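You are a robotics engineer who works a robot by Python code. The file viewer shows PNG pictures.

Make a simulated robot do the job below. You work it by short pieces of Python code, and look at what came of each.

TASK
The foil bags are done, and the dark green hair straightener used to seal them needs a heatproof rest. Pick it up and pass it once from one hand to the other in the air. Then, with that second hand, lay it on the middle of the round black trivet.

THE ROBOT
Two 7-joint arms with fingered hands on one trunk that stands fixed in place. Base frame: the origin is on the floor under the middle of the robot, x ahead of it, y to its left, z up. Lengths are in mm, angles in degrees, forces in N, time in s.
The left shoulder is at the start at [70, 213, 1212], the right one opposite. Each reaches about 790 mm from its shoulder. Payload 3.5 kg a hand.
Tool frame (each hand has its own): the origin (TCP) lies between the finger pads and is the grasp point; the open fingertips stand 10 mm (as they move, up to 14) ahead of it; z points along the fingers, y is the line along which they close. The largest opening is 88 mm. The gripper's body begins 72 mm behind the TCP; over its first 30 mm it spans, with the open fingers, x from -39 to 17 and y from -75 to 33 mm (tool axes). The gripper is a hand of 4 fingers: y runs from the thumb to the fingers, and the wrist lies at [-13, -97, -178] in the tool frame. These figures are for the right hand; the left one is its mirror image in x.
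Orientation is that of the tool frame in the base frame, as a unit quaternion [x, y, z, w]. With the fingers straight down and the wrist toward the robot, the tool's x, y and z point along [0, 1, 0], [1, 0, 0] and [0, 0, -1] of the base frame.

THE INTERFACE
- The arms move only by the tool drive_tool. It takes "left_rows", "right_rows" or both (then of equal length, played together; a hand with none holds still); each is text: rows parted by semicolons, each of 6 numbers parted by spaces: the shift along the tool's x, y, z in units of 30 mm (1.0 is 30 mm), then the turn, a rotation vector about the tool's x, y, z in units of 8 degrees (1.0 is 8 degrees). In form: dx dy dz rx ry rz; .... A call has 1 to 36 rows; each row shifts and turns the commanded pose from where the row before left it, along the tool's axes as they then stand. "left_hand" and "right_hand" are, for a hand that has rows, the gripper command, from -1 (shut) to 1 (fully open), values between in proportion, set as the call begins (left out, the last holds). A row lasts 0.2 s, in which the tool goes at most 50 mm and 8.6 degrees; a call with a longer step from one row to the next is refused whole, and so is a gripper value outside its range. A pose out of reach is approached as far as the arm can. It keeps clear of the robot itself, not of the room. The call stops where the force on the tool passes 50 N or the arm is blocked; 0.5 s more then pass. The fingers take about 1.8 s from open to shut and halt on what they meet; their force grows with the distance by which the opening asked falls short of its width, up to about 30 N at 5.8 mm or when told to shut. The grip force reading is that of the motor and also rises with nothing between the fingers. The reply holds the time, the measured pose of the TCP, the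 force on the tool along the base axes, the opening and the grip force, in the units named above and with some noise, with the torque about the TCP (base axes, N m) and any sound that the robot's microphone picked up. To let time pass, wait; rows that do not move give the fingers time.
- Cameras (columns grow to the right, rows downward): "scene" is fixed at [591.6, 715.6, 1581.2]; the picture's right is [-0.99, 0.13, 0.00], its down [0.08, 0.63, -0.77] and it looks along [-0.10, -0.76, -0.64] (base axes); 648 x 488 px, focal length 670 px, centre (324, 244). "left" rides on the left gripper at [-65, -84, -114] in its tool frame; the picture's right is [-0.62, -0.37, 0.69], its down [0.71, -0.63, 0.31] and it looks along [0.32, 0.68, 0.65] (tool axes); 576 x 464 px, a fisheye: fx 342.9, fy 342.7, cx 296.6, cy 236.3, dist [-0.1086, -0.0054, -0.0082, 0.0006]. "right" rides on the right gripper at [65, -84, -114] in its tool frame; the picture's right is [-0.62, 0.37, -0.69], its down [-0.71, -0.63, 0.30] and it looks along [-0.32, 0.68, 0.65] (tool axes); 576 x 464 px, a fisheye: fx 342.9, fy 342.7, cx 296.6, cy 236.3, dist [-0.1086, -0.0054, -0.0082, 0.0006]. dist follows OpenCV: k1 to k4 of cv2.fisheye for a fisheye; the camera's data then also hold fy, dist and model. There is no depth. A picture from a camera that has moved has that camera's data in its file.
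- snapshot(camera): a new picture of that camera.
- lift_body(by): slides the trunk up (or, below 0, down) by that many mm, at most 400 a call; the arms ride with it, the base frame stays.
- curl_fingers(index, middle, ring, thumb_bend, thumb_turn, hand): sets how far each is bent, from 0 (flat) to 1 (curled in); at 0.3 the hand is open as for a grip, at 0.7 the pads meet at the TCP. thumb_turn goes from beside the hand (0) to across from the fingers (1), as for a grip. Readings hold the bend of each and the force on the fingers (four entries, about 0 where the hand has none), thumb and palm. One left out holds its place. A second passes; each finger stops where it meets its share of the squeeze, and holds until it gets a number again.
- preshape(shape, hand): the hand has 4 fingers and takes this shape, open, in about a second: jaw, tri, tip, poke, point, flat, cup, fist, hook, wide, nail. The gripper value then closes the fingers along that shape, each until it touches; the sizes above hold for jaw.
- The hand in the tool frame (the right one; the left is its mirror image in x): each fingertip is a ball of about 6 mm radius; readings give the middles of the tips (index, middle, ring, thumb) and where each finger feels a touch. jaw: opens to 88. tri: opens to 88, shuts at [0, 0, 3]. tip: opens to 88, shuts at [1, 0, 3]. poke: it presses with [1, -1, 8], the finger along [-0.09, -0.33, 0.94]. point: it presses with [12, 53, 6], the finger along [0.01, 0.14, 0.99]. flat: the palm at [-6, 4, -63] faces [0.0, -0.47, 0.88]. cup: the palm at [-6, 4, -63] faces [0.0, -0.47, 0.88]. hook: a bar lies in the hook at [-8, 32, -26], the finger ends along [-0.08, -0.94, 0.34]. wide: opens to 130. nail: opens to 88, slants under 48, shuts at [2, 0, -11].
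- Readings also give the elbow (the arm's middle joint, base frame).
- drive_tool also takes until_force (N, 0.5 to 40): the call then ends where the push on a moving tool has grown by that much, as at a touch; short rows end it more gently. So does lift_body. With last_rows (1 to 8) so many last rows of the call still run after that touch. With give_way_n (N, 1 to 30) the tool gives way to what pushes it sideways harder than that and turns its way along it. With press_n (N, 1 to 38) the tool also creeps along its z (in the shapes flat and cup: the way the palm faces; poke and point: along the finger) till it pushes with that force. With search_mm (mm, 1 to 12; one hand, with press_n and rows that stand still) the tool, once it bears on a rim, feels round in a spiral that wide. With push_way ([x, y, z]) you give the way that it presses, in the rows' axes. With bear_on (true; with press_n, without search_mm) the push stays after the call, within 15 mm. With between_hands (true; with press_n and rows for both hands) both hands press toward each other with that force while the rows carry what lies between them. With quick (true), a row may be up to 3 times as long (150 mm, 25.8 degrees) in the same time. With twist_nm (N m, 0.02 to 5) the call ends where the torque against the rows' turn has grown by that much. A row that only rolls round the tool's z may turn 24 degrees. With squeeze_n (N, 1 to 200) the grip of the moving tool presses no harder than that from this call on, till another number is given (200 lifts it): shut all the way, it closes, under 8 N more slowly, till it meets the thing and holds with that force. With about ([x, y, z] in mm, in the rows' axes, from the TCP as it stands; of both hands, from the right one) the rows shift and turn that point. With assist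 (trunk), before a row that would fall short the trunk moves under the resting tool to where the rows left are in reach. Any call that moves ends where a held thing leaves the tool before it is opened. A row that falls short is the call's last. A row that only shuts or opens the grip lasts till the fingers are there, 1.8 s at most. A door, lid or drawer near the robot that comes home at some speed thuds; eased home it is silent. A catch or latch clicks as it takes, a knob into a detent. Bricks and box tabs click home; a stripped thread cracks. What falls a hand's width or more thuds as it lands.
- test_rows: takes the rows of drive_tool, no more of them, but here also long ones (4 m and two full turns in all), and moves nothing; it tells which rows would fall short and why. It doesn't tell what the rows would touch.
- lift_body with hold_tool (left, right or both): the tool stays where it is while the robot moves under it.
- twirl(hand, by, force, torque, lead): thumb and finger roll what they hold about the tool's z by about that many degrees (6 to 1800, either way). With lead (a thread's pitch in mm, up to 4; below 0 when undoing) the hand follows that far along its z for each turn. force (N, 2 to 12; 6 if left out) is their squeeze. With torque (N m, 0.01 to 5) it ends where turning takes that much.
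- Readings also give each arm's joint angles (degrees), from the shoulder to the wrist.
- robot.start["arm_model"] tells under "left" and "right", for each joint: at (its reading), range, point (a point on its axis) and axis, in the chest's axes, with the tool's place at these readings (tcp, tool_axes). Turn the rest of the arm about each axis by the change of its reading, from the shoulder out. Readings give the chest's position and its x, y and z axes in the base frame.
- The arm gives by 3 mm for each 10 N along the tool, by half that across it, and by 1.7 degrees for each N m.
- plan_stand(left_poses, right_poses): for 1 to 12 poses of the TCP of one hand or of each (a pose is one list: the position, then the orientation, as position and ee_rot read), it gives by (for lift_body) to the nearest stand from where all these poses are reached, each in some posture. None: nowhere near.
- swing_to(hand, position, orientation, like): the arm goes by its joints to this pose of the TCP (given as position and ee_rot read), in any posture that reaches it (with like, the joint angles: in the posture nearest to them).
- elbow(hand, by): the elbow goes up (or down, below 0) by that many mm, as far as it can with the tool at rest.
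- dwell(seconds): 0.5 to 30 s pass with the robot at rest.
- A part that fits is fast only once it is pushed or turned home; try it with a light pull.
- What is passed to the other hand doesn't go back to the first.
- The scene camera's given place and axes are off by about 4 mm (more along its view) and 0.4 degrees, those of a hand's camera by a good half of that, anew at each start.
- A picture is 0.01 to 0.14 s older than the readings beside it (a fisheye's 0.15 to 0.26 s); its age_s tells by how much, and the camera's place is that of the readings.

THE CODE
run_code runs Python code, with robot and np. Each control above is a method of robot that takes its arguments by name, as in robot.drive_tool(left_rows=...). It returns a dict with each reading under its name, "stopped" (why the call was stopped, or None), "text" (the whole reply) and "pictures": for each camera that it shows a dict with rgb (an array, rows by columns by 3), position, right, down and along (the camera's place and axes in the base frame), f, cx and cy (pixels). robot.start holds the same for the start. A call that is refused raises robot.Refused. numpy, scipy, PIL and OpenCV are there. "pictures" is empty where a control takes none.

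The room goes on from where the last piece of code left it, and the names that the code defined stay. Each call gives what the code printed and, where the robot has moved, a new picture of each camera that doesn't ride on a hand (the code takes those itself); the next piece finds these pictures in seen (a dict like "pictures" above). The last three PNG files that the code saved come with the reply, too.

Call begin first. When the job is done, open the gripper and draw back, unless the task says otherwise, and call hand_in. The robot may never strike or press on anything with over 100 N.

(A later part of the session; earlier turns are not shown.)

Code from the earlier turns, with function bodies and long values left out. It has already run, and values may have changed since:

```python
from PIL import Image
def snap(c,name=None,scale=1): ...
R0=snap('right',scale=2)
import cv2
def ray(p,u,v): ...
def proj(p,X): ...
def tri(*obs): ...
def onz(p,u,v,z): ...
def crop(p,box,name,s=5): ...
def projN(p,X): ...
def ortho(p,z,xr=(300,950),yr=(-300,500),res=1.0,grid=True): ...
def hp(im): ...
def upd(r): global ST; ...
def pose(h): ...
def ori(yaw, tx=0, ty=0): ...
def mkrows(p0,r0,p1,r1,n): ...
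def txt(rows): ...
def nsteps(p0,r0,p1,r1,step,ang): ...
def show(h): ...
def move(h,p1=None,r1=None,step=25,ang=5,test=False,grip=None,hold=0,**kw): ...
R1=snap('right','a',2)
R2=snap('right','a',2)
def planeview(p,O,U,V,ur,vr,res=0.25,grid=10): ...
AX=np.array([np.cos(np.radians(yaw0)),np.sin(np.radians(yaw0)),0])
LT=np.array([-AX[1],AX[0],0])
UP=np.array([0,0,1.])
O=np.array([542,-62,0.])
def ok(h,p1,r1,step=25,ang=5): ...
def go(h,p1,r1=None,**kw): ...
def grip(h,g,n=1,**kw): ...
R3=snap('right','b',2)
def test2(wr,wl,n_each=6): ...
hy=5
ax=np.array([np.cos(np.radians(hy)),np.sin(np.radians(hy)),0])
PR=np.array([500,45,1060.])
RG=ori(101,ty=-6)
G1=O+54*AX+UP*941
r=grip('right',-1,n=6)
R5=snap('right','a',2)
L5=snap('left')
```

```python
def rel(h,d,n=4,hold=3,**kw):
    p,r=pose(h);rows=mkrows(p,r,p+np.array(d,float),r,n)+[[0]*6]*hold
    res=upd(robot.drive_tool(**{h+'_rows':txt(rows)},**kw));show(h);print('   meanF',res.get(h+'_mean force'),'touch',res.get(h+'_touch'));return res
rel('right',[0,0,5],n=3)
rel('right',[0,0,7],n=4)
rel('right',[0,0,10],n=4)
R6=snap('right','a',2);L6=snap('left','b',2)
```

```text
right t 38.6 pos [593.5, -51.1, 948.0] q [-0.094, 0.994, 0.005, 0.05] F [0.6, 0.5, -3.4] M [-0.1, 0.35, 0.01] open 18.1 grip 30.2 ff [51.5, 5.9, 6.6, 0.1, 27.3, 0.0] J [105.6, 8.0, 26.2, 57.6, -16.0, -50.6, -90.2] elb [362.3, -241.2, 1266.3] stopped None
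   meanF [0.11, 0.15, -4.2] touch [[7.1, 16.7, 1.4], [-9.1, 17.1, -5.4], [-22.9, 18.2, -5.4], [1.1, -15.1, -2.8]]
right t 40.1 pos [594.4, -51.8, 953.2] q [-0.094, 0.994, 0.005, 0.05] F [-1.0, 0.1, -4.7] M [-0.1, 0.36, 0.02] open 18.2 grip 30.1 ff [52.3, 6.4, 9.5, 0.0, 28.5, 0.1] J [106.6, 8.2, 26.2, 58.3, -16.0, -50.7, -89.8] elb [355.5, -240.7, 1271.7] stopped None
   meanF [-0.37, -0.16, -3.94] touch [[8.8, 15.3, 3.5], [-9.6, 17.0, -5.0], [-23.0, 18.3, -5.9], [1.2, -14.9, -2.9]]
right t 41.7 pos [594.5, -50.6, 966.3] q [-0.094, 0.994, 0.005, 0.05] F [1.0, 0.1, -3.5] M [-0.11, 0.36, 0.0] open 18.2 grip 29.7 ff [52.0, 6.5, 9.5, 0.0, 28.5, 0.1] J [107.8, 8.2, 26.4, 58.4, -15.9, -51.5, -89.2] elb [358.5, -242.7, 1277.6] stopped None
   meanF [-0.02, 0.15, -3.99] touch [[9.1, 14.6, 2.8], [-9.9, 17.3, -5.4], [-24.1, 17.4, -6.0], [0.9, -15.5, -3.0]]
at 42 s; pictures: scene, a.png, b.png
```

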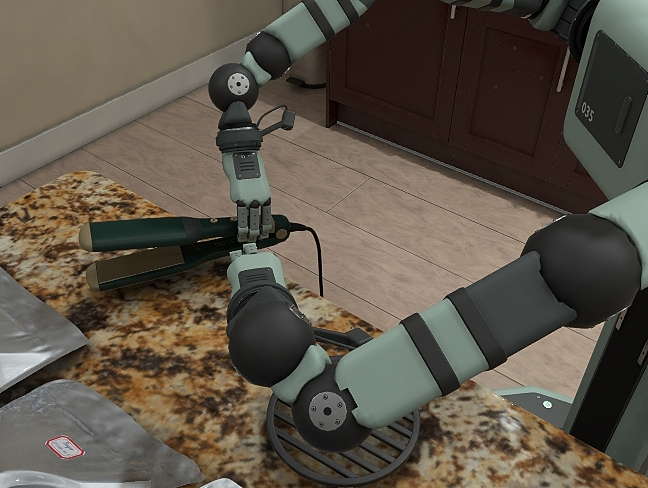

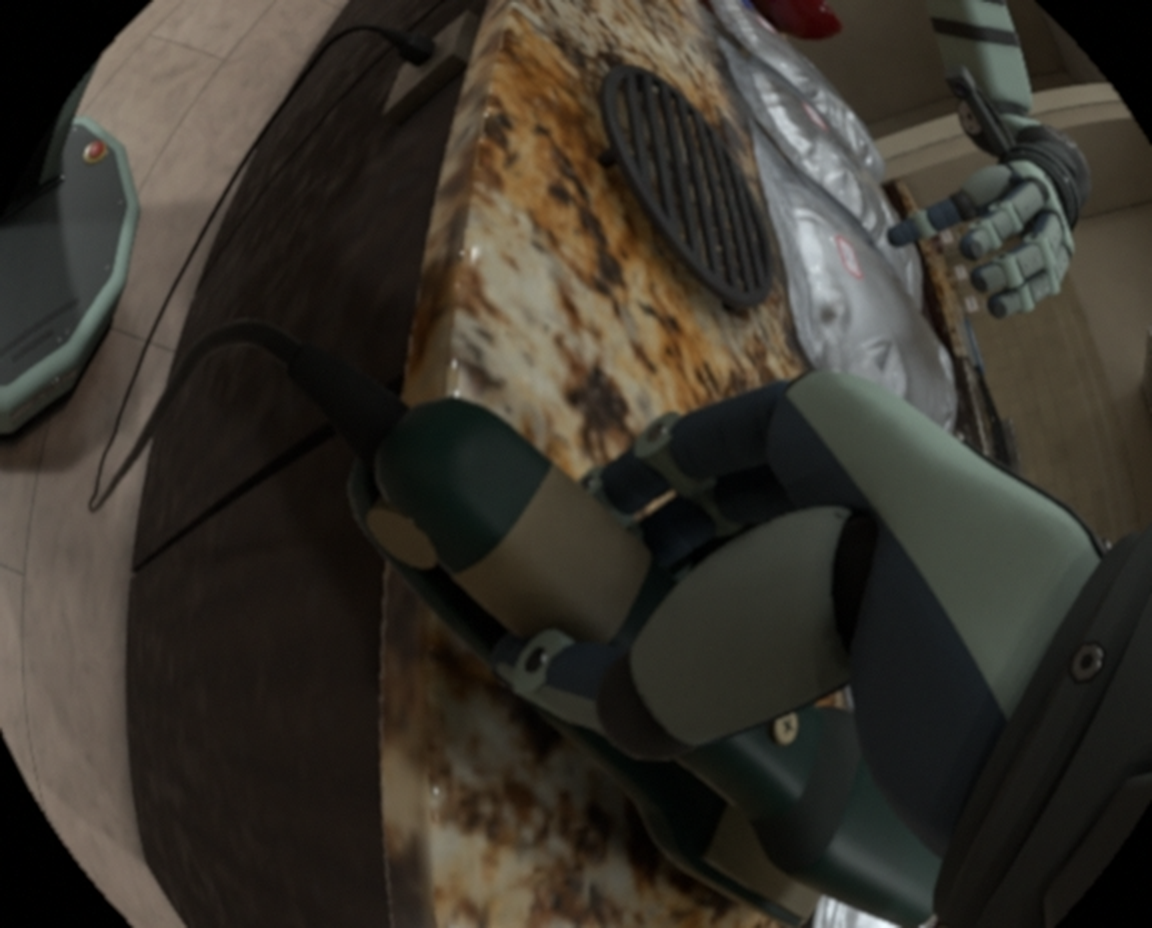

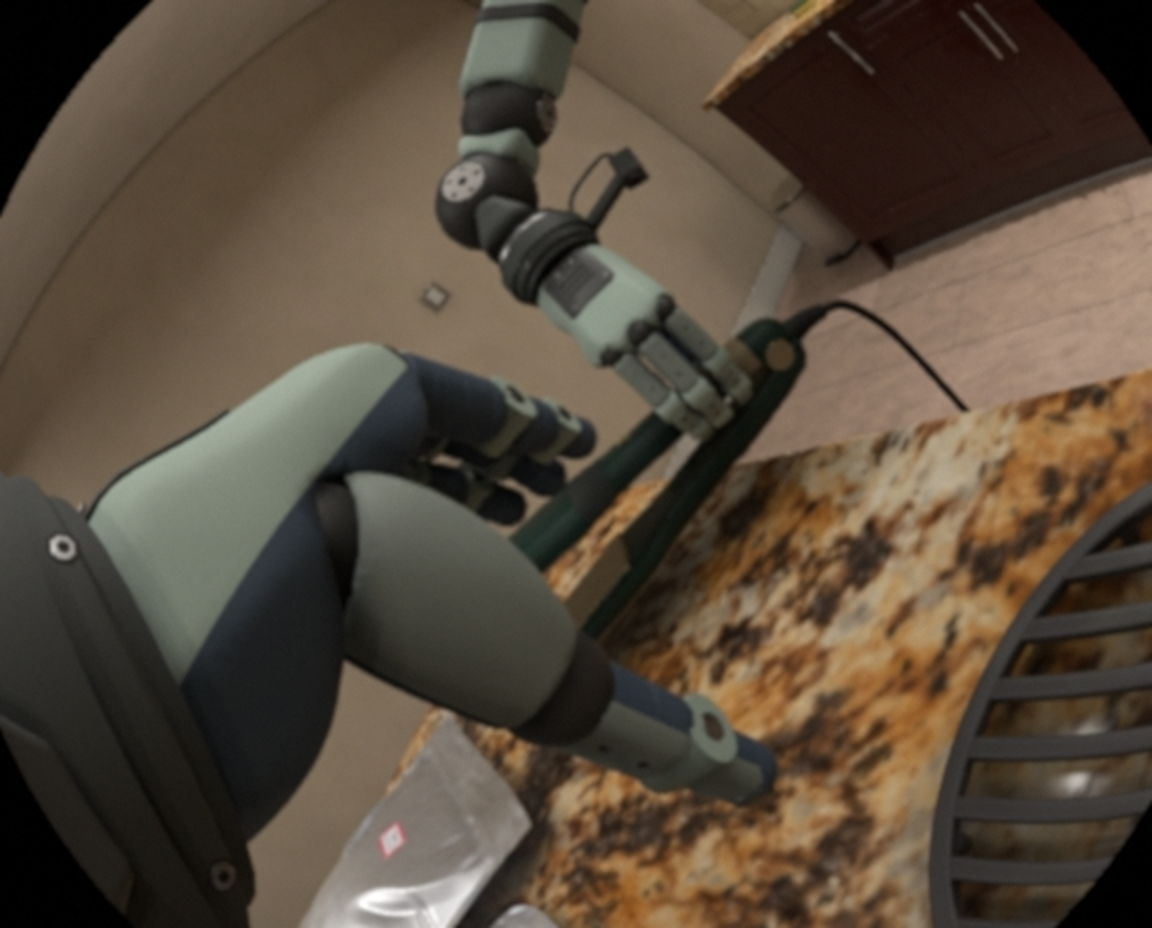

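```python
go('left',[560,260,1150],ori(-85,tx=0),hold=2)
R7=snap('right','a',2);S7=snap('scene','b',2)
def shift(A,B,box,m=8):
    a=cv2.cvtColor(A['rgb'],cv2.COLOR_RGB2GRAY).astype(np.float32);b=cv2.cvtColor(B['rgb'],cv2.COLOR_RGB2GRAY).astype(np.float32)
    x0,y0,x1,y1=box;t=cv2.resize(a[y0:y1,x0:x1],None,fx=4,fy=4,interpolation=cv2.INTER_CUBIC);s=cv2.resize(b[y0-m:y1+m,x0-m:x1+m],None,fx=4,fy=4,interpolation=cv2.INTER_CUBIC)
    r=cv2.matchTemplate(s,t,cv2.TM_CCOEFF_NORMED);_,mx,_,l=cv2.minMaxLoc(r);return (l[0]/4-m,l[1]/4-m,round(mx,2))
print('button',shift(R6,R7,(384,356,402,374)),'disc',shift(R6,R7,(182,250,222,288)))
print('R5->R6 button',shift(R5,R6,(387,356,405,374)),'disc',shift(R5,R6,(182,250,222,288)))
show('right')
```

```text
left t 43.5 pos [560.4, 260.8, 1150.5] q [0.999, 0.045, 0.004, 0.003] F [-0.2, 0.3, 0.2] M [-0.02, 0.02, -0.02] open 87.8 grip 0.1 ff [0.0, 0.0, 0.1, 0.0, 0.0, 0.1] J [126.7, 27.1, 4.0, 49.9, -68.6, -71.6, -37.2] elb [299.4, 343.7, 1346.0] stopped None
  >> right_touch: [[8.8, 15.2, 2.8], [-9.9, 17.3, -5.1], [-23.4, 17.5, -6.0], [2.0, -15.0, -2.6]]
button (0.0, 0.0, 1.0) disc (0.25, 0.0, 0.99)
R5->R6 button (-3.0, 0.5, 0.98) disc (-1.75, -2.75, 0.96)
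right t 43.5 pos [594.6, -50.4, 965.9] q [-0.094, 0.994, 0.005, 0.05] F [-0.4, -0.6, -3.9] M [-0.11, 0.33, 0.01] open 18.2 grip 30.4 ff [52.1, 6.4, 9.4, 0.0, 28.6, 0.1] J [107.8, 8.2, 26.5, 58.4, -15.9, -51.7, -89.1] elb [358.5, -242.7, 1277.6] stopped None
at 44 s; pictures: scene, a.png, b.png
```

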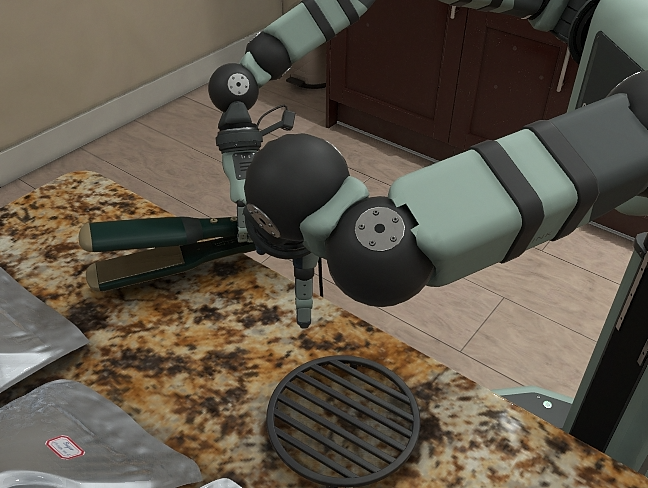

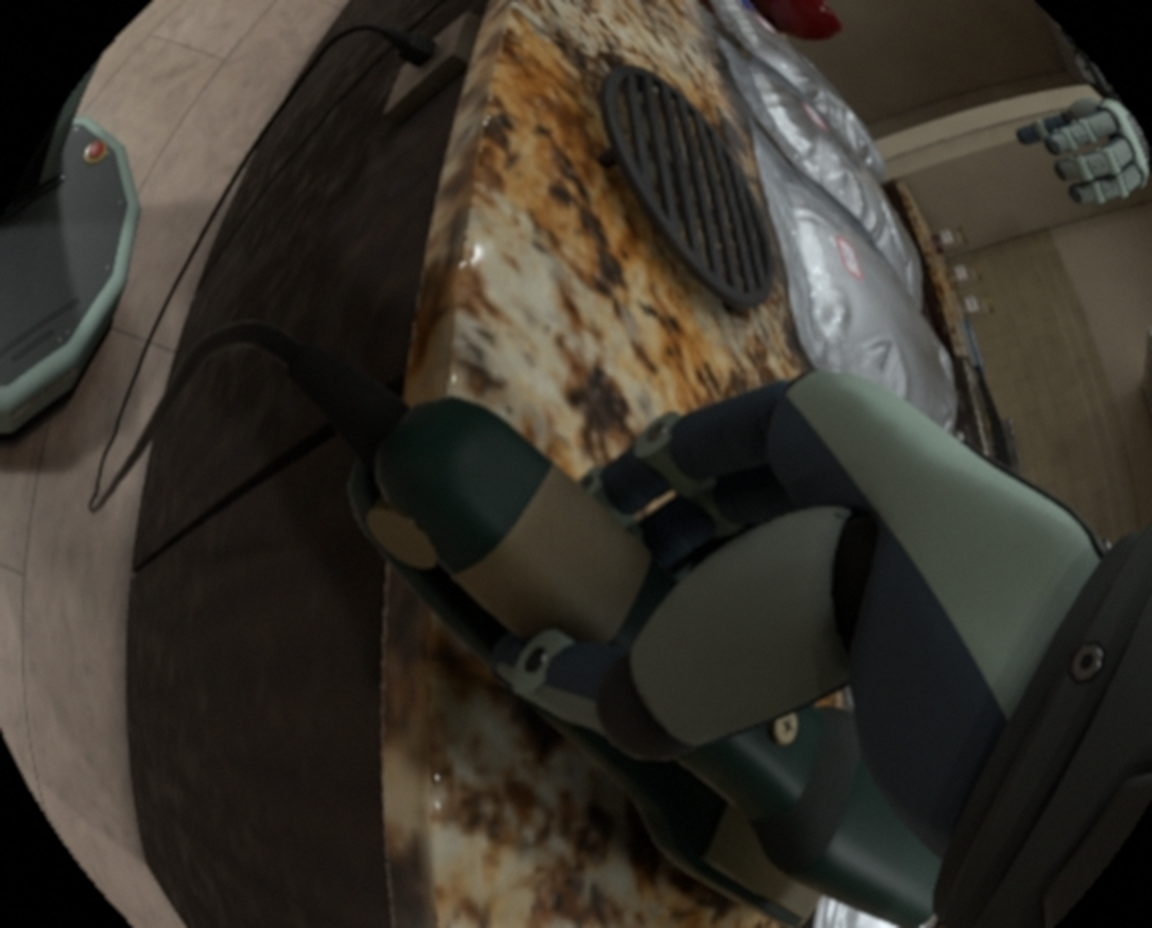

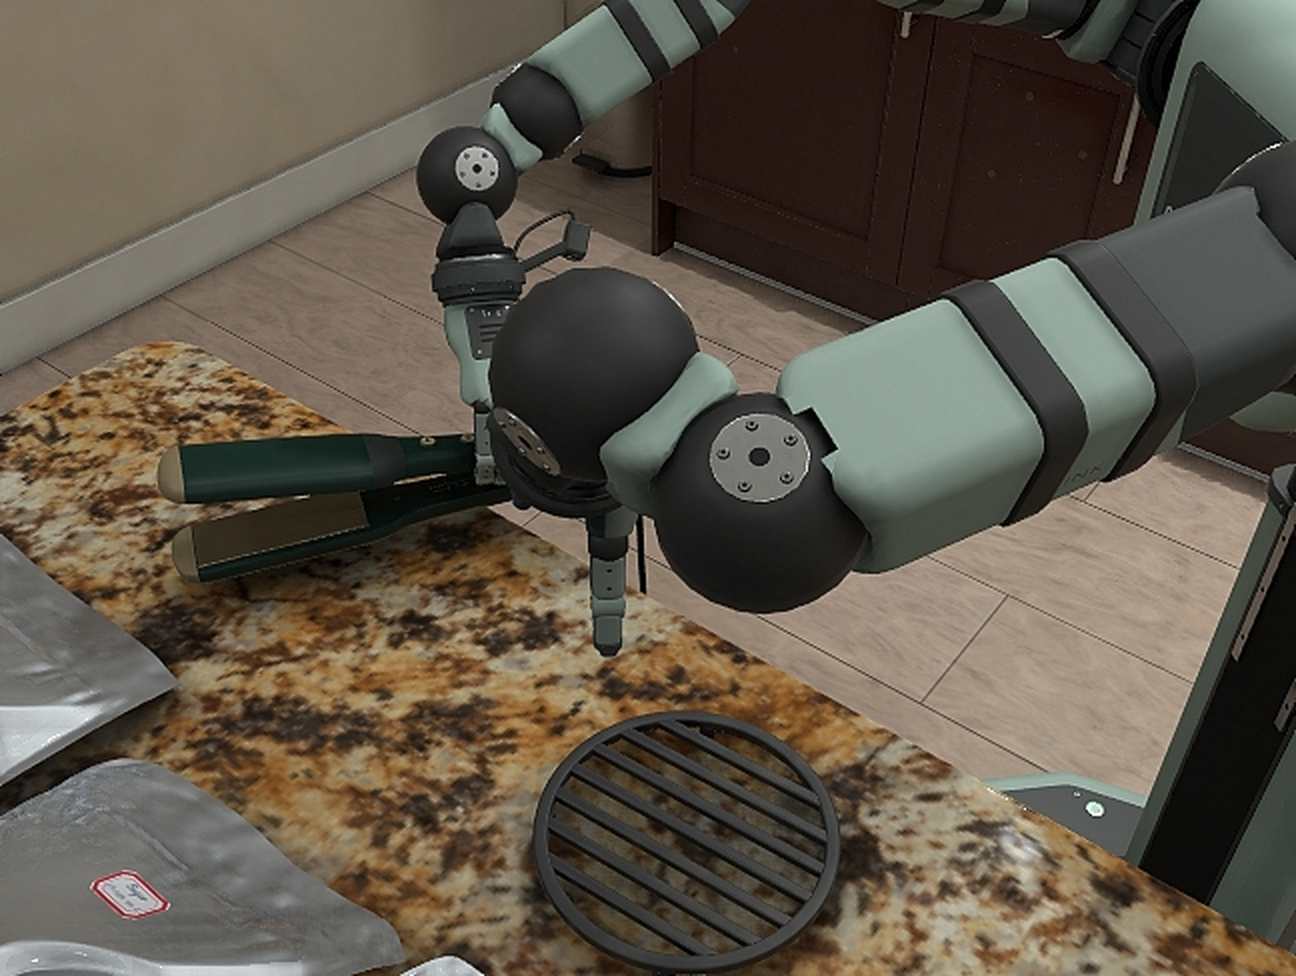

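```python
p,r=pose('right')
go('right',p+[0,0,50],r,step=8,hold=1)
RH=ori(95,ty=-6)
go('right',[515,40,1035],RH,step=10,hold=3)
R8=snap('right');print('button',shift(R6,R8,(384,356,402,374)),'disc',shift(R6,R8,(182,250,222,288)))
go('left',[680,200,1130],ori(-85,tx=-10),hold=2)
L8=snap('left','a',2);S8=snap('scene','b',2)
```

```text
right t 45.3 pos [593.0, -50.3, 1014.2] q [-0.094, 0.994, 0.005, 0.05] F [-0.1, -0.6, -3.4] M [-0.07, 0.37, 0.01] open 18.1 grip 30.3 ff [54.8, 4.3, 10.1, 0.0, 29.5, 0.0] J [114.0, 9.2, 27.2, 60.8, -15.7, -54.7, -86.3] elb [351.2, -246.6, 1304.9] stopped None
  >> right_touch: [[7.5, 15.5, 2.4], [-8.2, 16.7, -4.4], [-22.8, 17.5, -6.2], [1.3, -14.0, -3.2]]
right t 48.9 pos [515.4, 40.0, 1034.5] q [-0.049, 0.997, -0.003, 0.054] F [0.5, 0.8, -3.4] M [-0.04, 0.35, -0.01] open 18.6 grip 29.8 ff [55.8, 5.2, 10.1, 0.0, 29.7, 0.0] J [126.8, 4.6, 33.5, 86.0, -7.3, -33.9, -77.8] elb [320.0, -219.2, 1366.5] stopped None
  >> right_touch: [[7.2, 15.5, 1.5], [-7.7, 16.8, -5.4], [-22.7, 17.1, -6.4], [0.3, -13.5, -2.8]]
button (1.0, 2.0, 0.9) disc (-8.0, 8.0, 0.22)
left hand would fall short: row 5, 6 (row 5: the arm is stretched; short by 22.0 mm and 2.0 degrees; no clear posture reaches the last pose from here; it does with the tool turned by [2.0, -29.0, 5.0] degrees about the base axes; with assist the robot looks for a place from which the rows are in reach)
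left fingertips at the last pose, as now bent (base frame): [[679.0, 151.0, 1135.0], [693.0, 151.0, 1135.0], [707.0, 152.0, 1137.0], [676.0, 248.0, 1120.0]]
Traceback (most recent call last):
  File "code15", line 7, in <module>
    go('left',[680,200,1130],ori(-85,tx=-10),hold=2)
    ~~^^^^^^^^^^^^^^^^^^^^^^^^^^^^^^^^^^^^^^^^^^^^^^
  File "code9", line 10, in go
    if not ok(h,p1,r1): raise RuntimeError('not in reach')
                        ^^^^^^^^^^^^^^^^^^^^^^^^^^^^^^^^^^
RuntimeError: not in reach
at 49 s; pictures: scene, right.png
```

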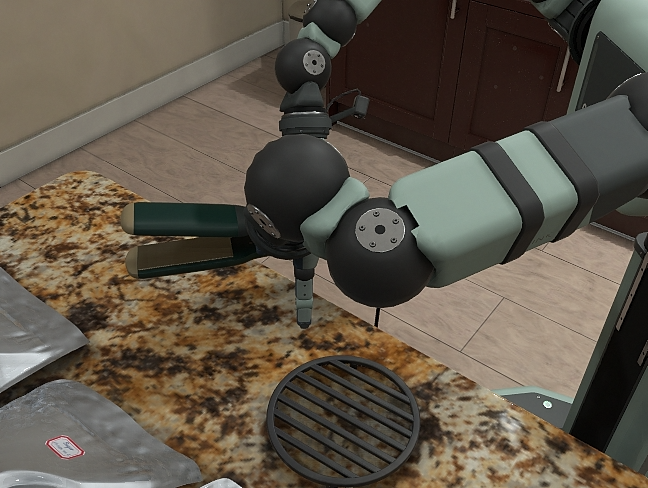

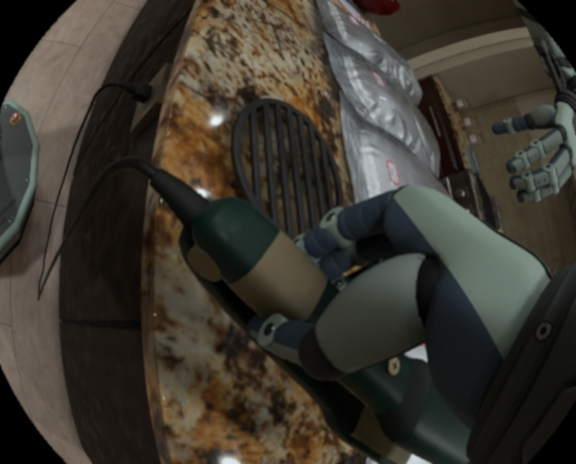

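```python
go('left',[585,190,1085],ori(-85,tx=-20),hold=3)
L8=snap('left','a',2);S8=snap('scene','b',2)
go('left',[630,130,1140],ori(-85,ty=0),hold=3)
L9=snap('left','c',2)
```

```text
left t 51.0 pos [585.3, 191.6, 1084.5] q [0.985, 0.042, 0.004, 0.17] F [0.4, 0.2, -0.5] M [-0.05, 0.02, -0.01] open 87.8 grip 0.0 ff [0.0, 0.0, 0.0, 0.1, 0.1, 0.1] J [109.9, 29.5, 19.2, 47.8, -66.7, -60.8, -42.8] elb [324.6, 349.5, 1277.8] stopped None
  >> right_touch: [[6.9, 15.7, 2.7], [-7.9, 17.2, -5.4], [-22.8, 17.8, -7.3], [0.6, -14.0, -3.5]]
left t 53.5 pos [629.8, 129.1, 1139.1] q [0.999, 0.044, 0.0, 0.002] F [0.8, 0.1, -0.1] M [-0.01, -0.01, 0.0] open 87.9 grip 0.1 ff [0.0, 0.0, 0.0, 0.1, 0.1, 0.0] J [110.8, 12.3, 27.4, 28.4, -43.9, -79.5, -43.0] elb [351.8, 264.5, 1292.1] stopped None
  >> right_touch: [[6.7, 14.9, 3.3], [-9.4, 16.5, -4.9], [-23.6, 17.5, -6.7], [1.6, -13.5, -2.6]]
at 53 s; pictures: scene, a.png, b.png, c.png
```

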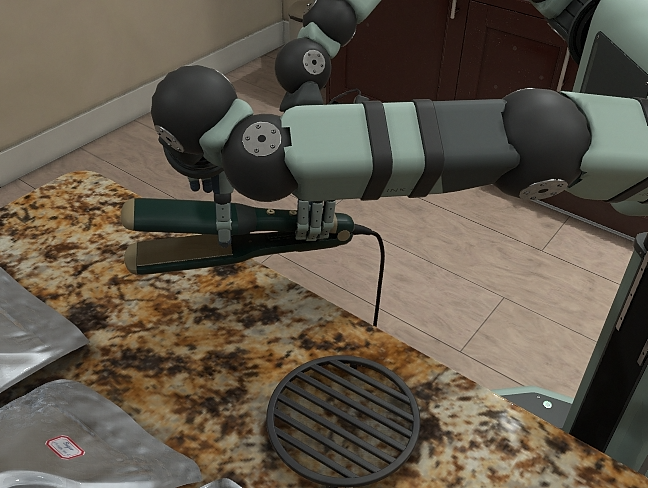

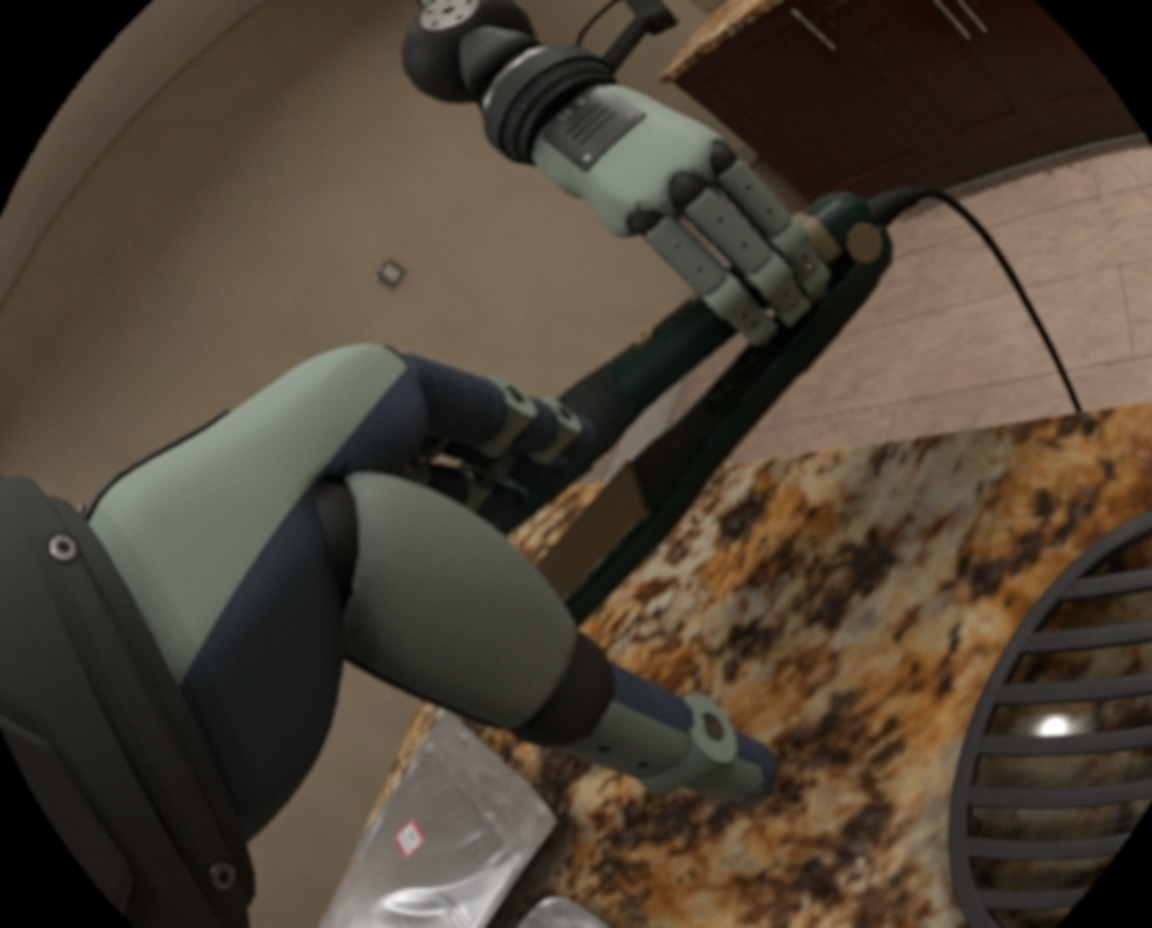

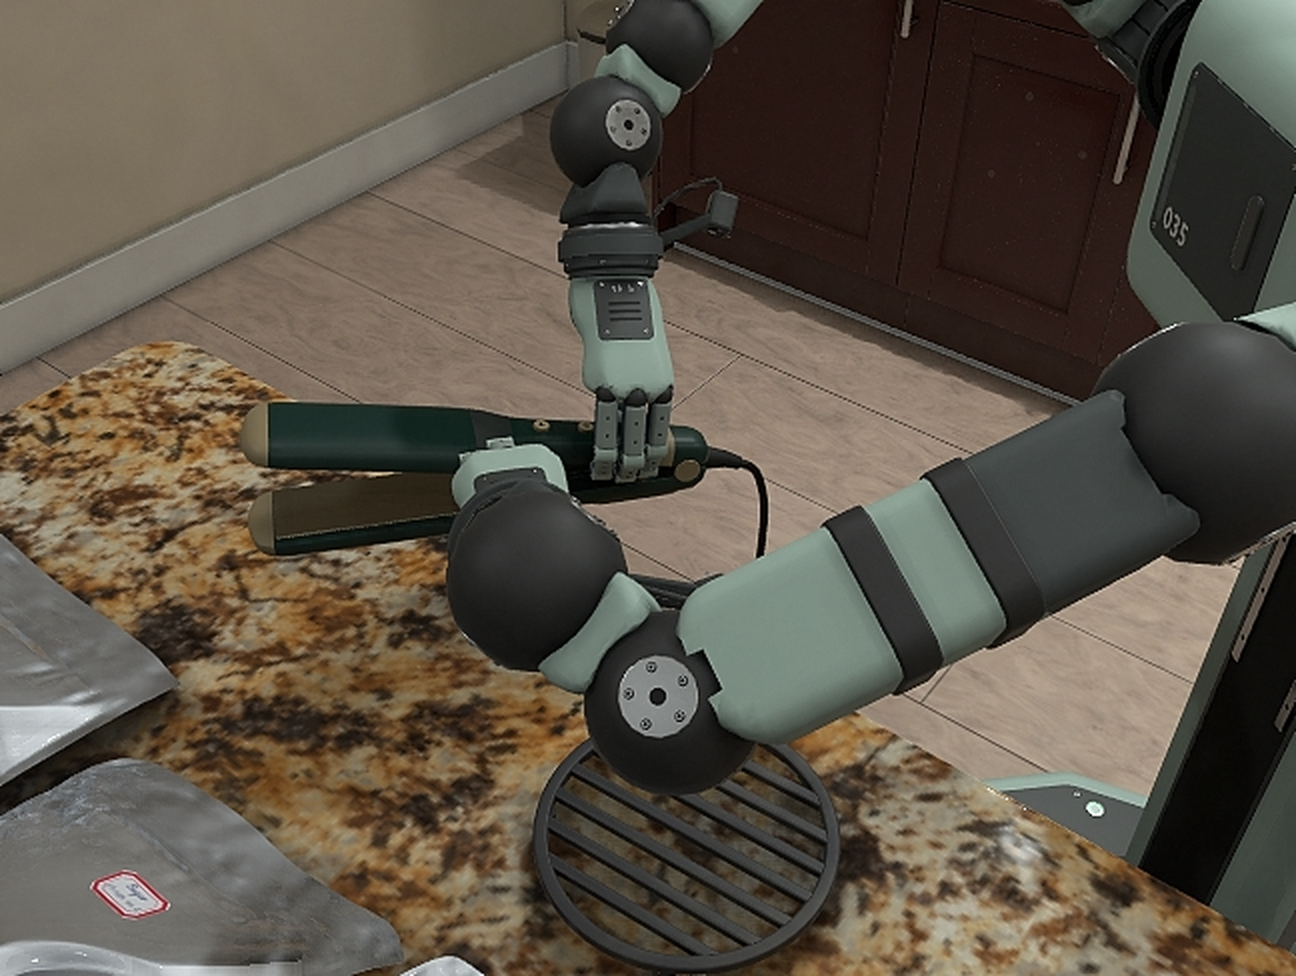

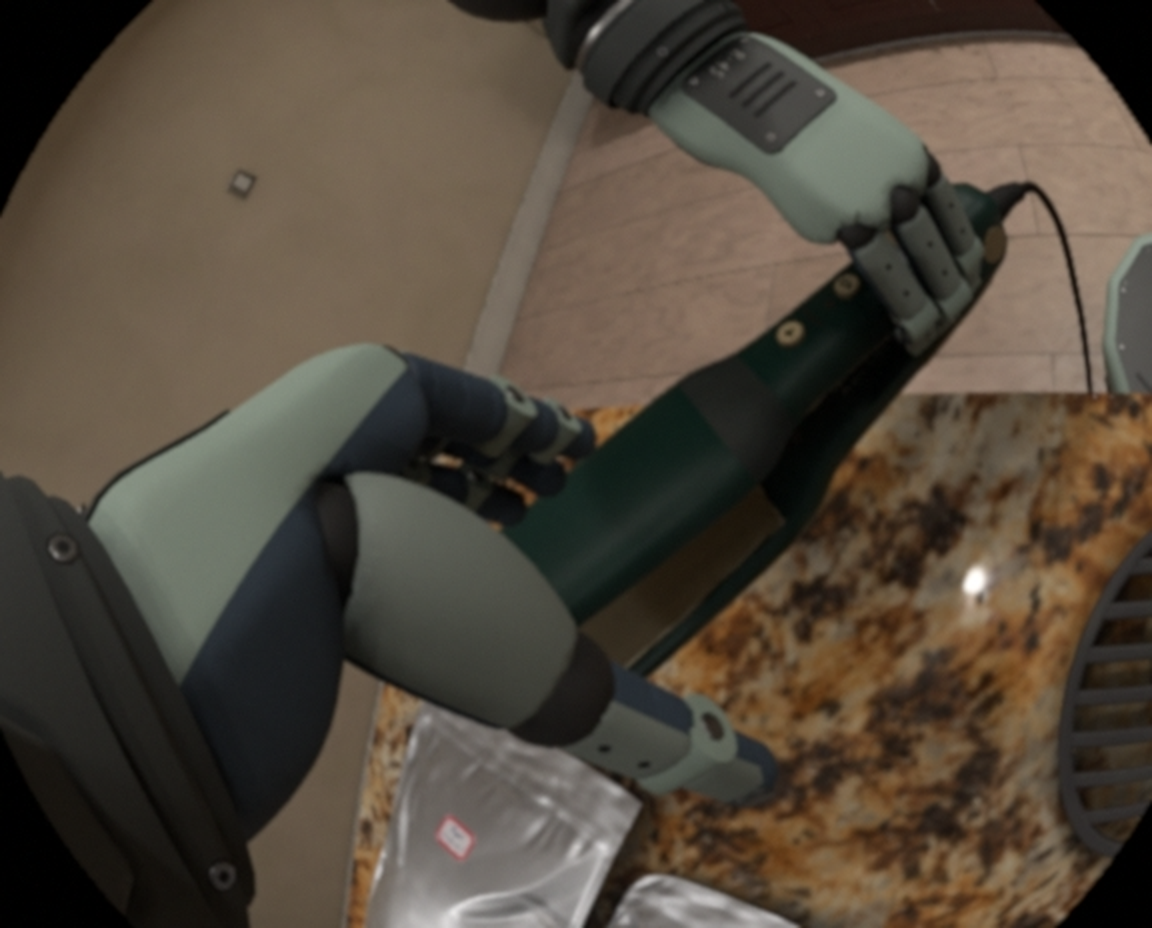

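```python
R9=snap('right')
B1=tri((L8,645/2,336/2),(L9,790/2,332/2),(R9,394,366));print('btn1',B1)
print('btn1 LL',tri((L8,645/2,336/2),(L9,790/2,332/2)))
print('btn1 LR',tri((R9,394,366),(L9,790/2,332/2)))
print('btn2',tri((L9,846/2,286/2),(S8,585/2,426/2)),'btn1',tri((L9,790/2,332/2),(S8,541/2,426/2)))
print('hingeL',tri((L8,865/2,242/2),(L9,995/2,245/2)))
print('root',tri((L8,874/2,212/2),(L9,996/2,203/2),(R9,197,208)))
pr,rr=pose('right')
hy=6.0;AX2=np.array([np.cos(np.radians(hy)),np.sin(np.radians(hy)),0]);LT2=np.array([-AX2[1],AX2[0],0])
O2=np.array([pr[0],pr[1],0])-54*AX2
a=planeview(L8,O2+16*LT2,AX2,UP,(-30,300),(990,1100));b=planeview(L9,O2+16*LT2,AX2,UP,(-30,300),(990,1100))
Image.fromarray(np.vstack([a,b])).save('a.png')
print(O2,pr)
```

```text
btn1 (array([ 568.01,   41.9 , 1070.11]), [0.6, 1.1, 0.9])
btn1 LL (array([ 567.59,   42.73, 1070.21]), [0.8, 0.8])
btn1 LR (array([ 567.55,   41.66, 1070.45]), [1.0, 1.0])
btn2 (array([ 543.01,   58.07, 1084.08]), [2.2, 2.2]) btn1 (array([ 569.15,   48.06, 1077.87]), [2.8, 2.8])
hingeL (array([ 474.27,   54.26, 1032.4 ]), [0.2, 0.2])
root (array([ 457.95,   37.2 , 1029.74]), [0.4, 3.3, 3.1])
[461.8   33.96   0.  ] [ 515.5   39.6 1034.5]
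at 53 s; pictures: right.png, a.png
```

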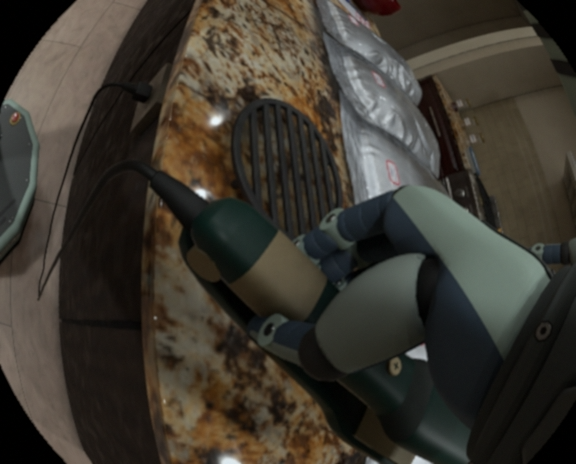

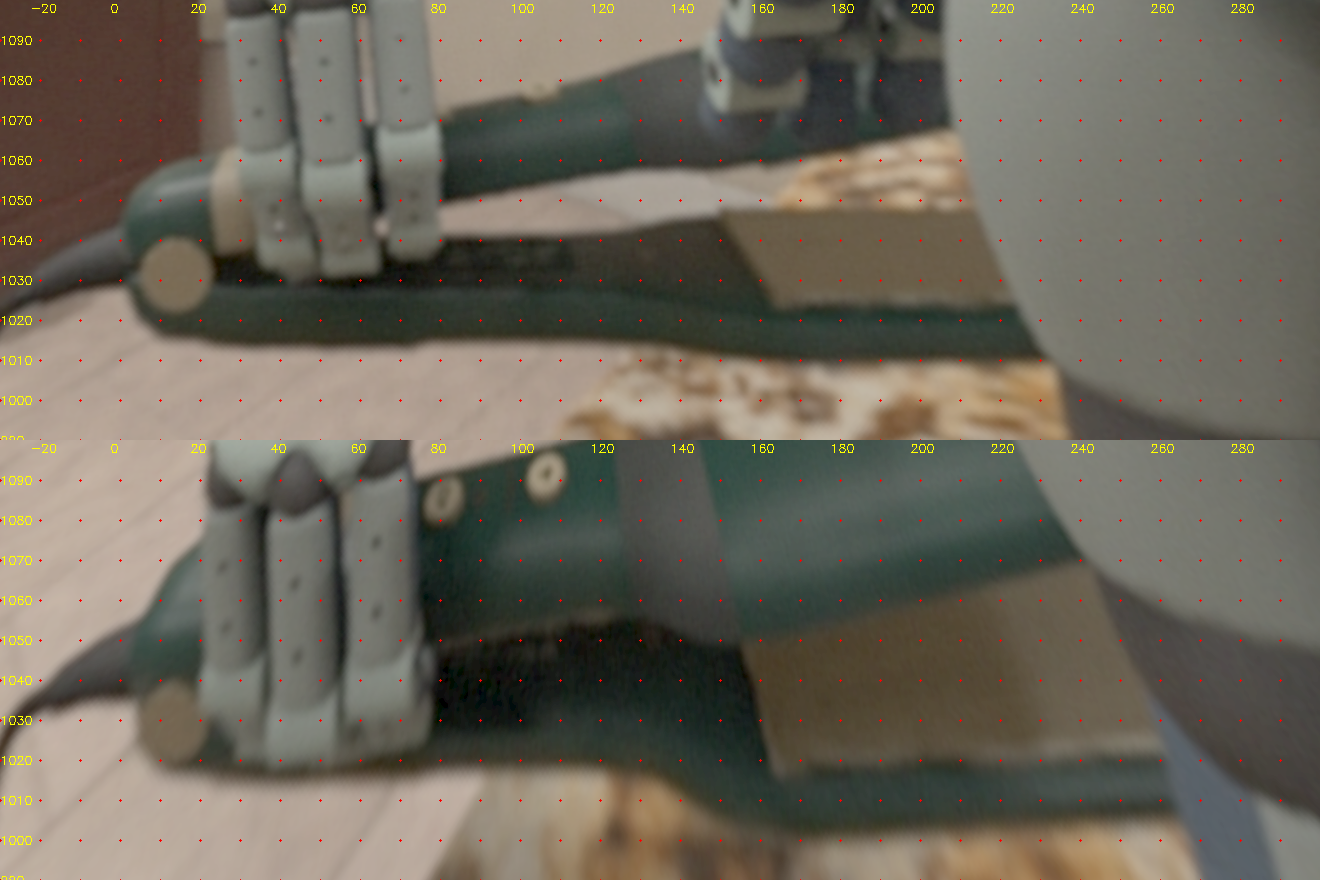

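```python
print('plate rearL',tri((L8,651/2,513/2),(L9,787/2,521/2)),'rearR',tri((L8,633/2,464/2),(R9,352,433)))
RL=ori(-84,ty=-5);print(RL.apply([0,0,1]))
G2=O2+113*AX2+LT2*0+UP*1052;print(G2)
grip('left',0.55,n=2)
go('left',G2+AX2*35+UP*80,RL,step=15,hold=2)
go('left',G2+AX2*12+UP*35,RL,step=8,hold=2,until_force=3)
show('right')
L10=snap('left','a',2);S10=snap('scene','b',2);R10=snap('right','c',2)
```

```text
plate rearL (array([ 619.35,   73.7 , 1026.63]), [0.2, 0.2]) rearR (array([ 625.97,   26.1 , 1025.29]), [0.9, 0.9])
[-0.09 -0.01 -1.  ]
[ 574.18   45.77 1052.  ]
left t 54.9 pos [629.9, 128.8, 1139.2] q [0.999, 0.044, 0.0, 0.002] F [-0.3, -0.1, -0.3] M [0.0, -0.03, -0.01] open 67.2 grip 0.1 ff [0.0, 0.0, 0.0, 0.1, 0.0, 0.0] J [110.9, 12.3, 27.4, 28.4, -43.9, -79.5, -43.0] elb [351.8, 264.5, 1292.1] stopped None
   tips [[-5.1, 39.7, 3.5], [8.6, 40.7, 2.5], [23.5, 41.5, -0.1], [0.5, -41.9, 2.3]] bend [0.39, 0.38, 0.39, 0.4, 0.98]
left t 56.6 pos [607.4, 47.9, 1129.8] q [0.998, 0.051, -0.043, 0.0] F [0.2, -0.2, 1.2] M [0.04, -0.03, 0.02] open 67.4 grip 0.1 ff [0.1, 0.0, 0.0, 0.1, 0.0, 0.0] J [113.4, 5.0, 25.1, 35.1, -43.6, -72.6, -34.7] elb [350.9, 225.5, 1302.9] stopped None
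  >> right_touch: [[6.7, 16.3, 2.6], [-8.6, 17.1, -4.9], [-23.2, 18.1, -7.1], [-0.3, -14.4, -2.6]]
left t 59.3 pos [587.1, 48.7, 1089.7] q [0.998, 0.054, -0.044, 0.003] F [0.2, 0.5, -0.5] M [0.0, -0.01, -0.01] open 67.4 grip 0.1 ff [0.0, 0.0, 0.1, 0.0, 0.1, 0.1] J [119.0, 3.8, 11.2, 51.4, -50.7, -55.9, -34.5] elb [343.4, 223.6, 1328.7] stopped None
  >> right_touch: [[7.5, 15.6, 2.8], [-8.2, 17.4, -5.1], [-21.5, 18.4, -6.9], [-0.1, -13.9, -3.3]]
right t 59.3 pos [516.1, 37.8, 1033.7] q [-0.049, 0.997, -0.002, 0.054] F [-0.4, -0.4, -5.0] M [-0.06, 0.34, 0.01] open 18.3 grip 30.7 ff [62.3, 6.4, 9.2, 0.1, 29.5, 0.0] J [126.8, 4.6, 33.5, 86.0, -7.3, -33.9, -77.8] elb [320.8, -217.5, 1368.2] stopped None
at 59 s; pictures: scene, a.png, b.png, c.png
```

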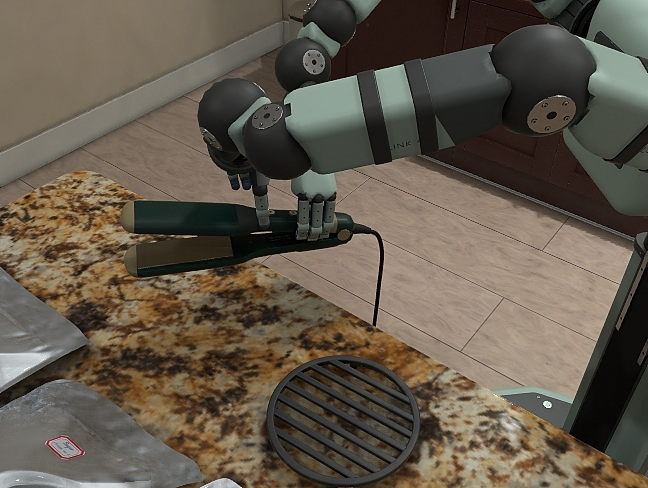

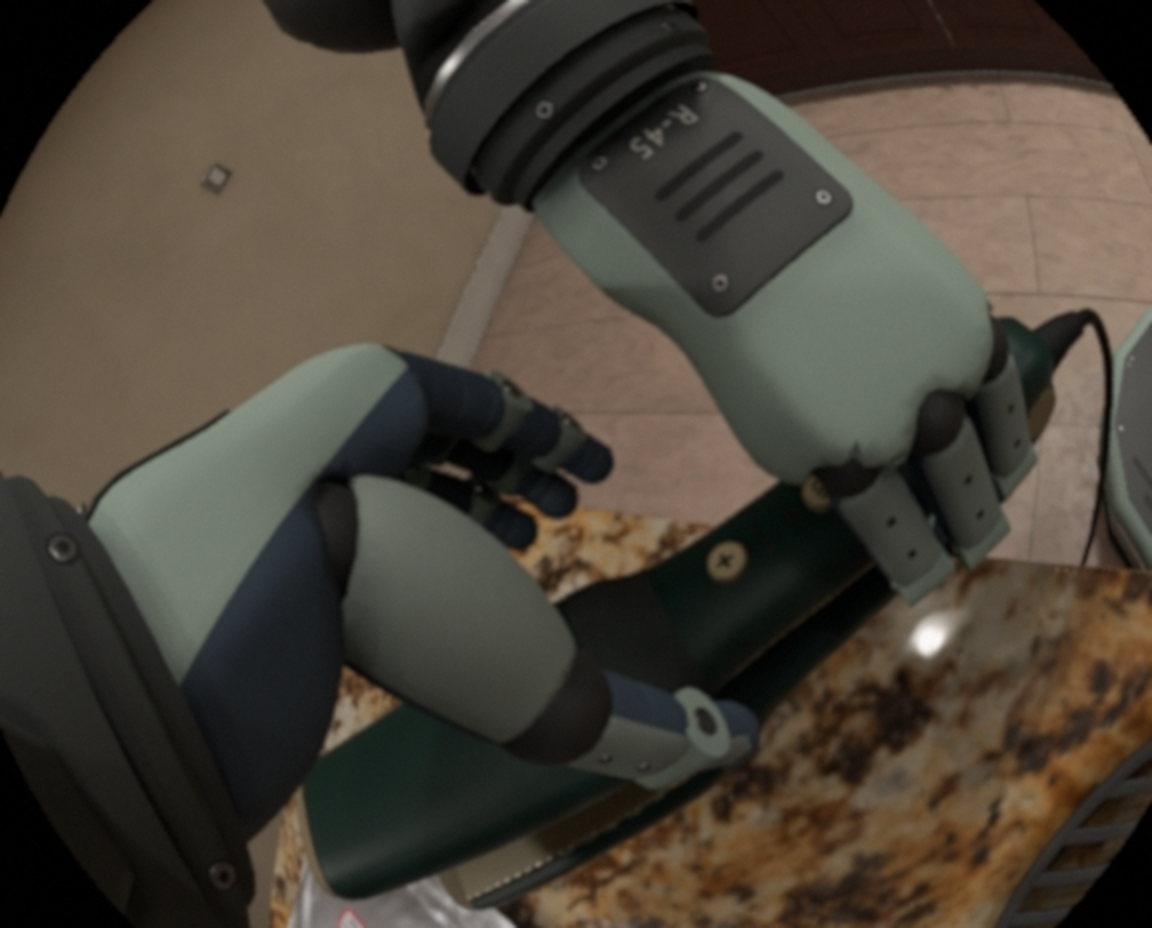

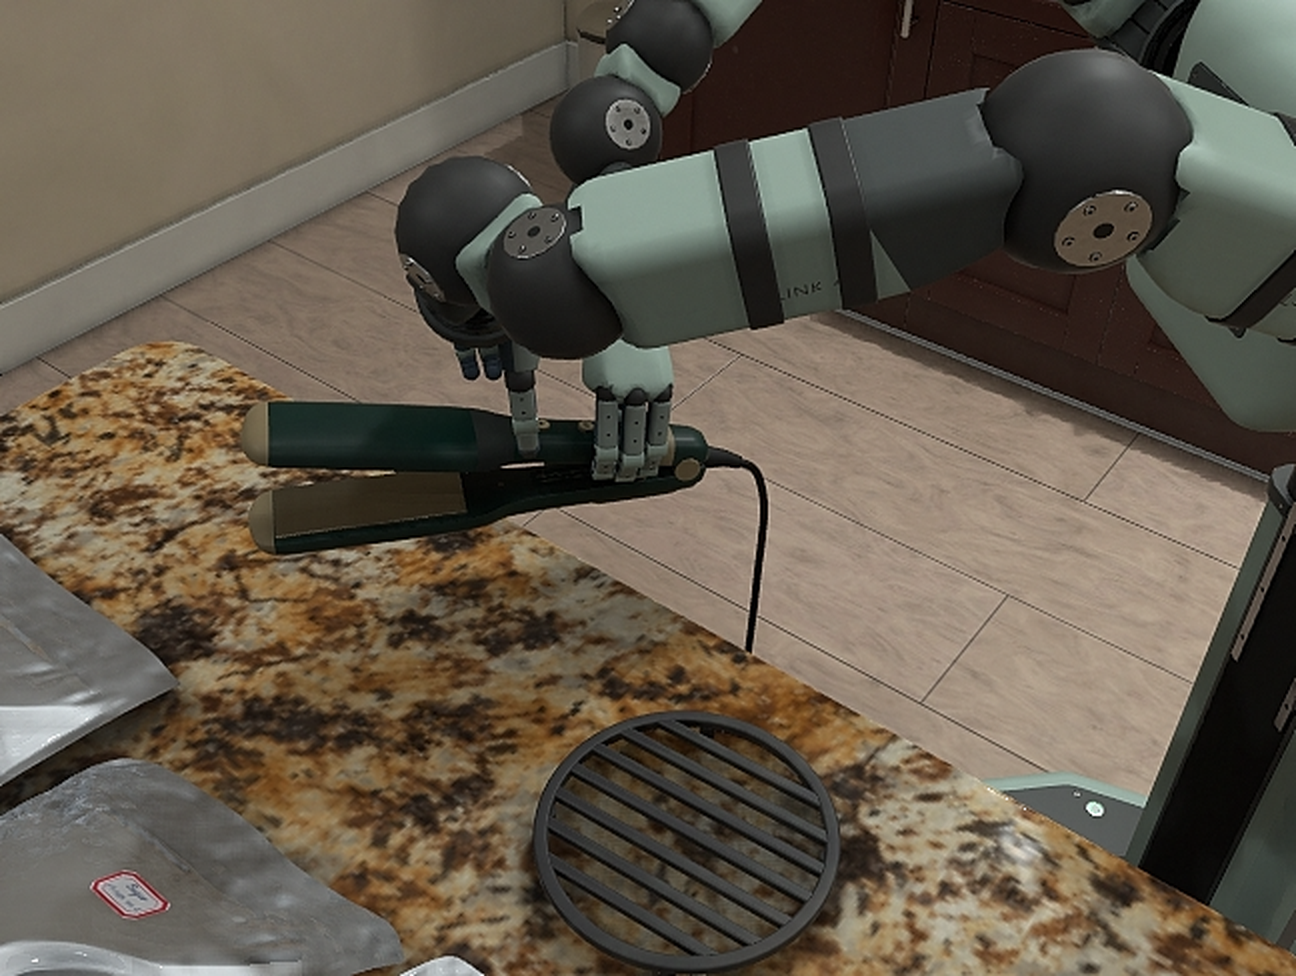

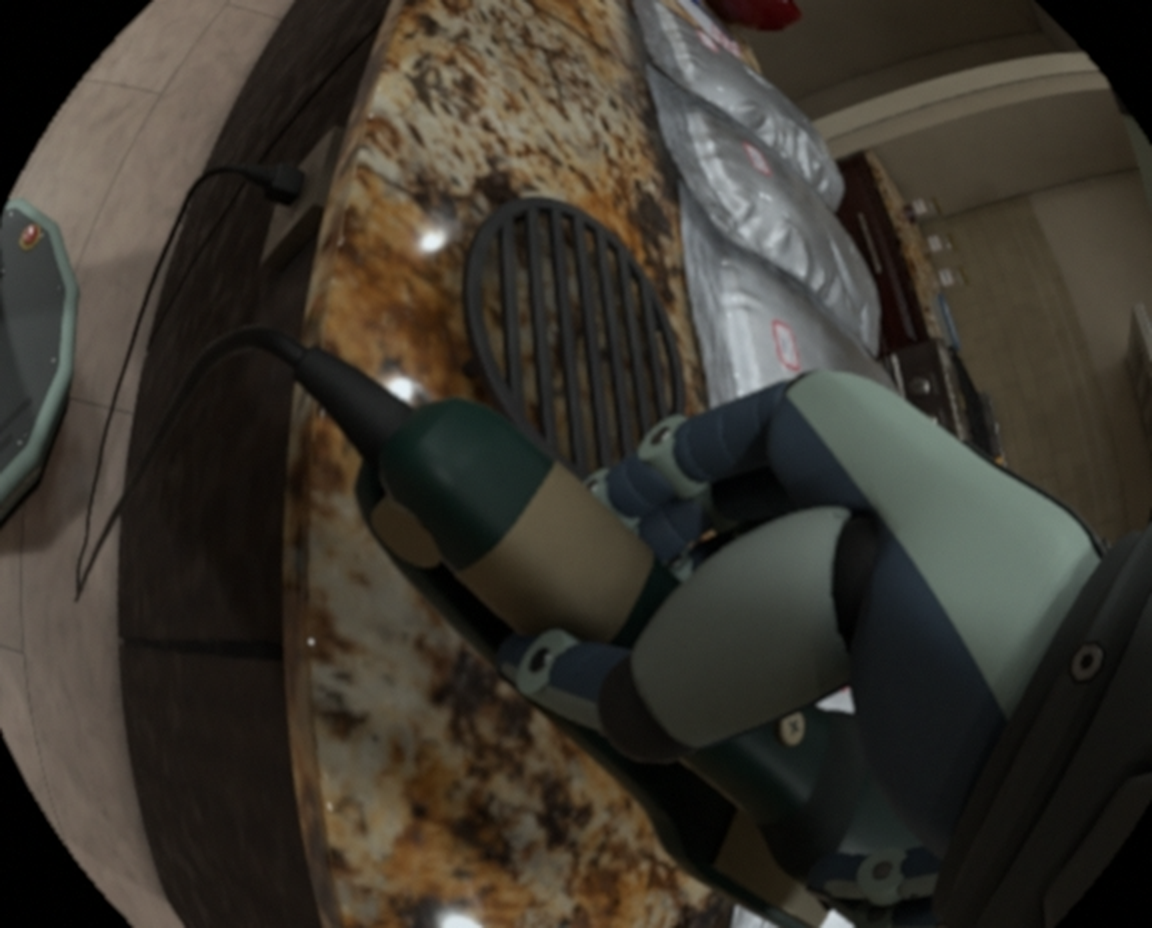

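```python
B=tri((L10,726/2,561/2),(R10,792/2,728/2));print('btn1',B)
G2=np.array([573.5,44.0,1051.5]);RL=ori(-84.5,ty=-5)
go('left',G2,RL,step=6,hold=3,until_force=3)
show('right')
L11=snap('left','a',2);S11=snap('scene');crop(S11,(180,130,400,290),'b',5);R11=snap('right','c',2)
import os;os.remove('scene.png')
print('btn1 in left tool',pose('left')[1].inv().apply(B[0]-pose('left')[0]),proj(L11,B[0])*2)
```

```text
btn1 (array([ 569.24,   42.76, 1071.2 ]), [1.4, 1.4])
left t 62.4 pos [575.6, 44.0, 1051.0] q [0.998, 0.047, -0.041, 0.004] F [0.3, 0.1, 0.1] M [0.0, 0.0, -0.02] open 67.4 grip 0.2 ff [0.1, 0.1, 0.0, 0.0, 0.0, 0.0] J [118.3, 0.3, 3.3, 56.5, -54.9, -46.4, -35.8] elb [343.4, 212.0, 1325.8] stopped None
  >> right_touch: [[7.5, 15.7, 2.4], [-8.4, 17.3, -5.2], [-23.6, 17.8, -7.8], [0.8, -13.7, -3.0]]
right t 62.4 pos [516.0, 37.8, 1033.8] q [-0.049, 0.997, -0.002, 0.054] F [-0.2, 0.5, -3.8] M [-0.06, 0.32, 0.0] open 18.3 grip 30.0 ff [62.6, 6.7, 8.2, 0.0, 28.7, 0.0] J [126.7, 4.5, 33.5, 86.0, -7.3, -33.8, -77.8] elb [320.3, -218.4, 1372.7] stopped None
btn1 in left tool [ -8.09   0.72 -19.6 ] [594.98 565.96]
at 62 s; pictures: scene, a.png, b.png, c.png
```

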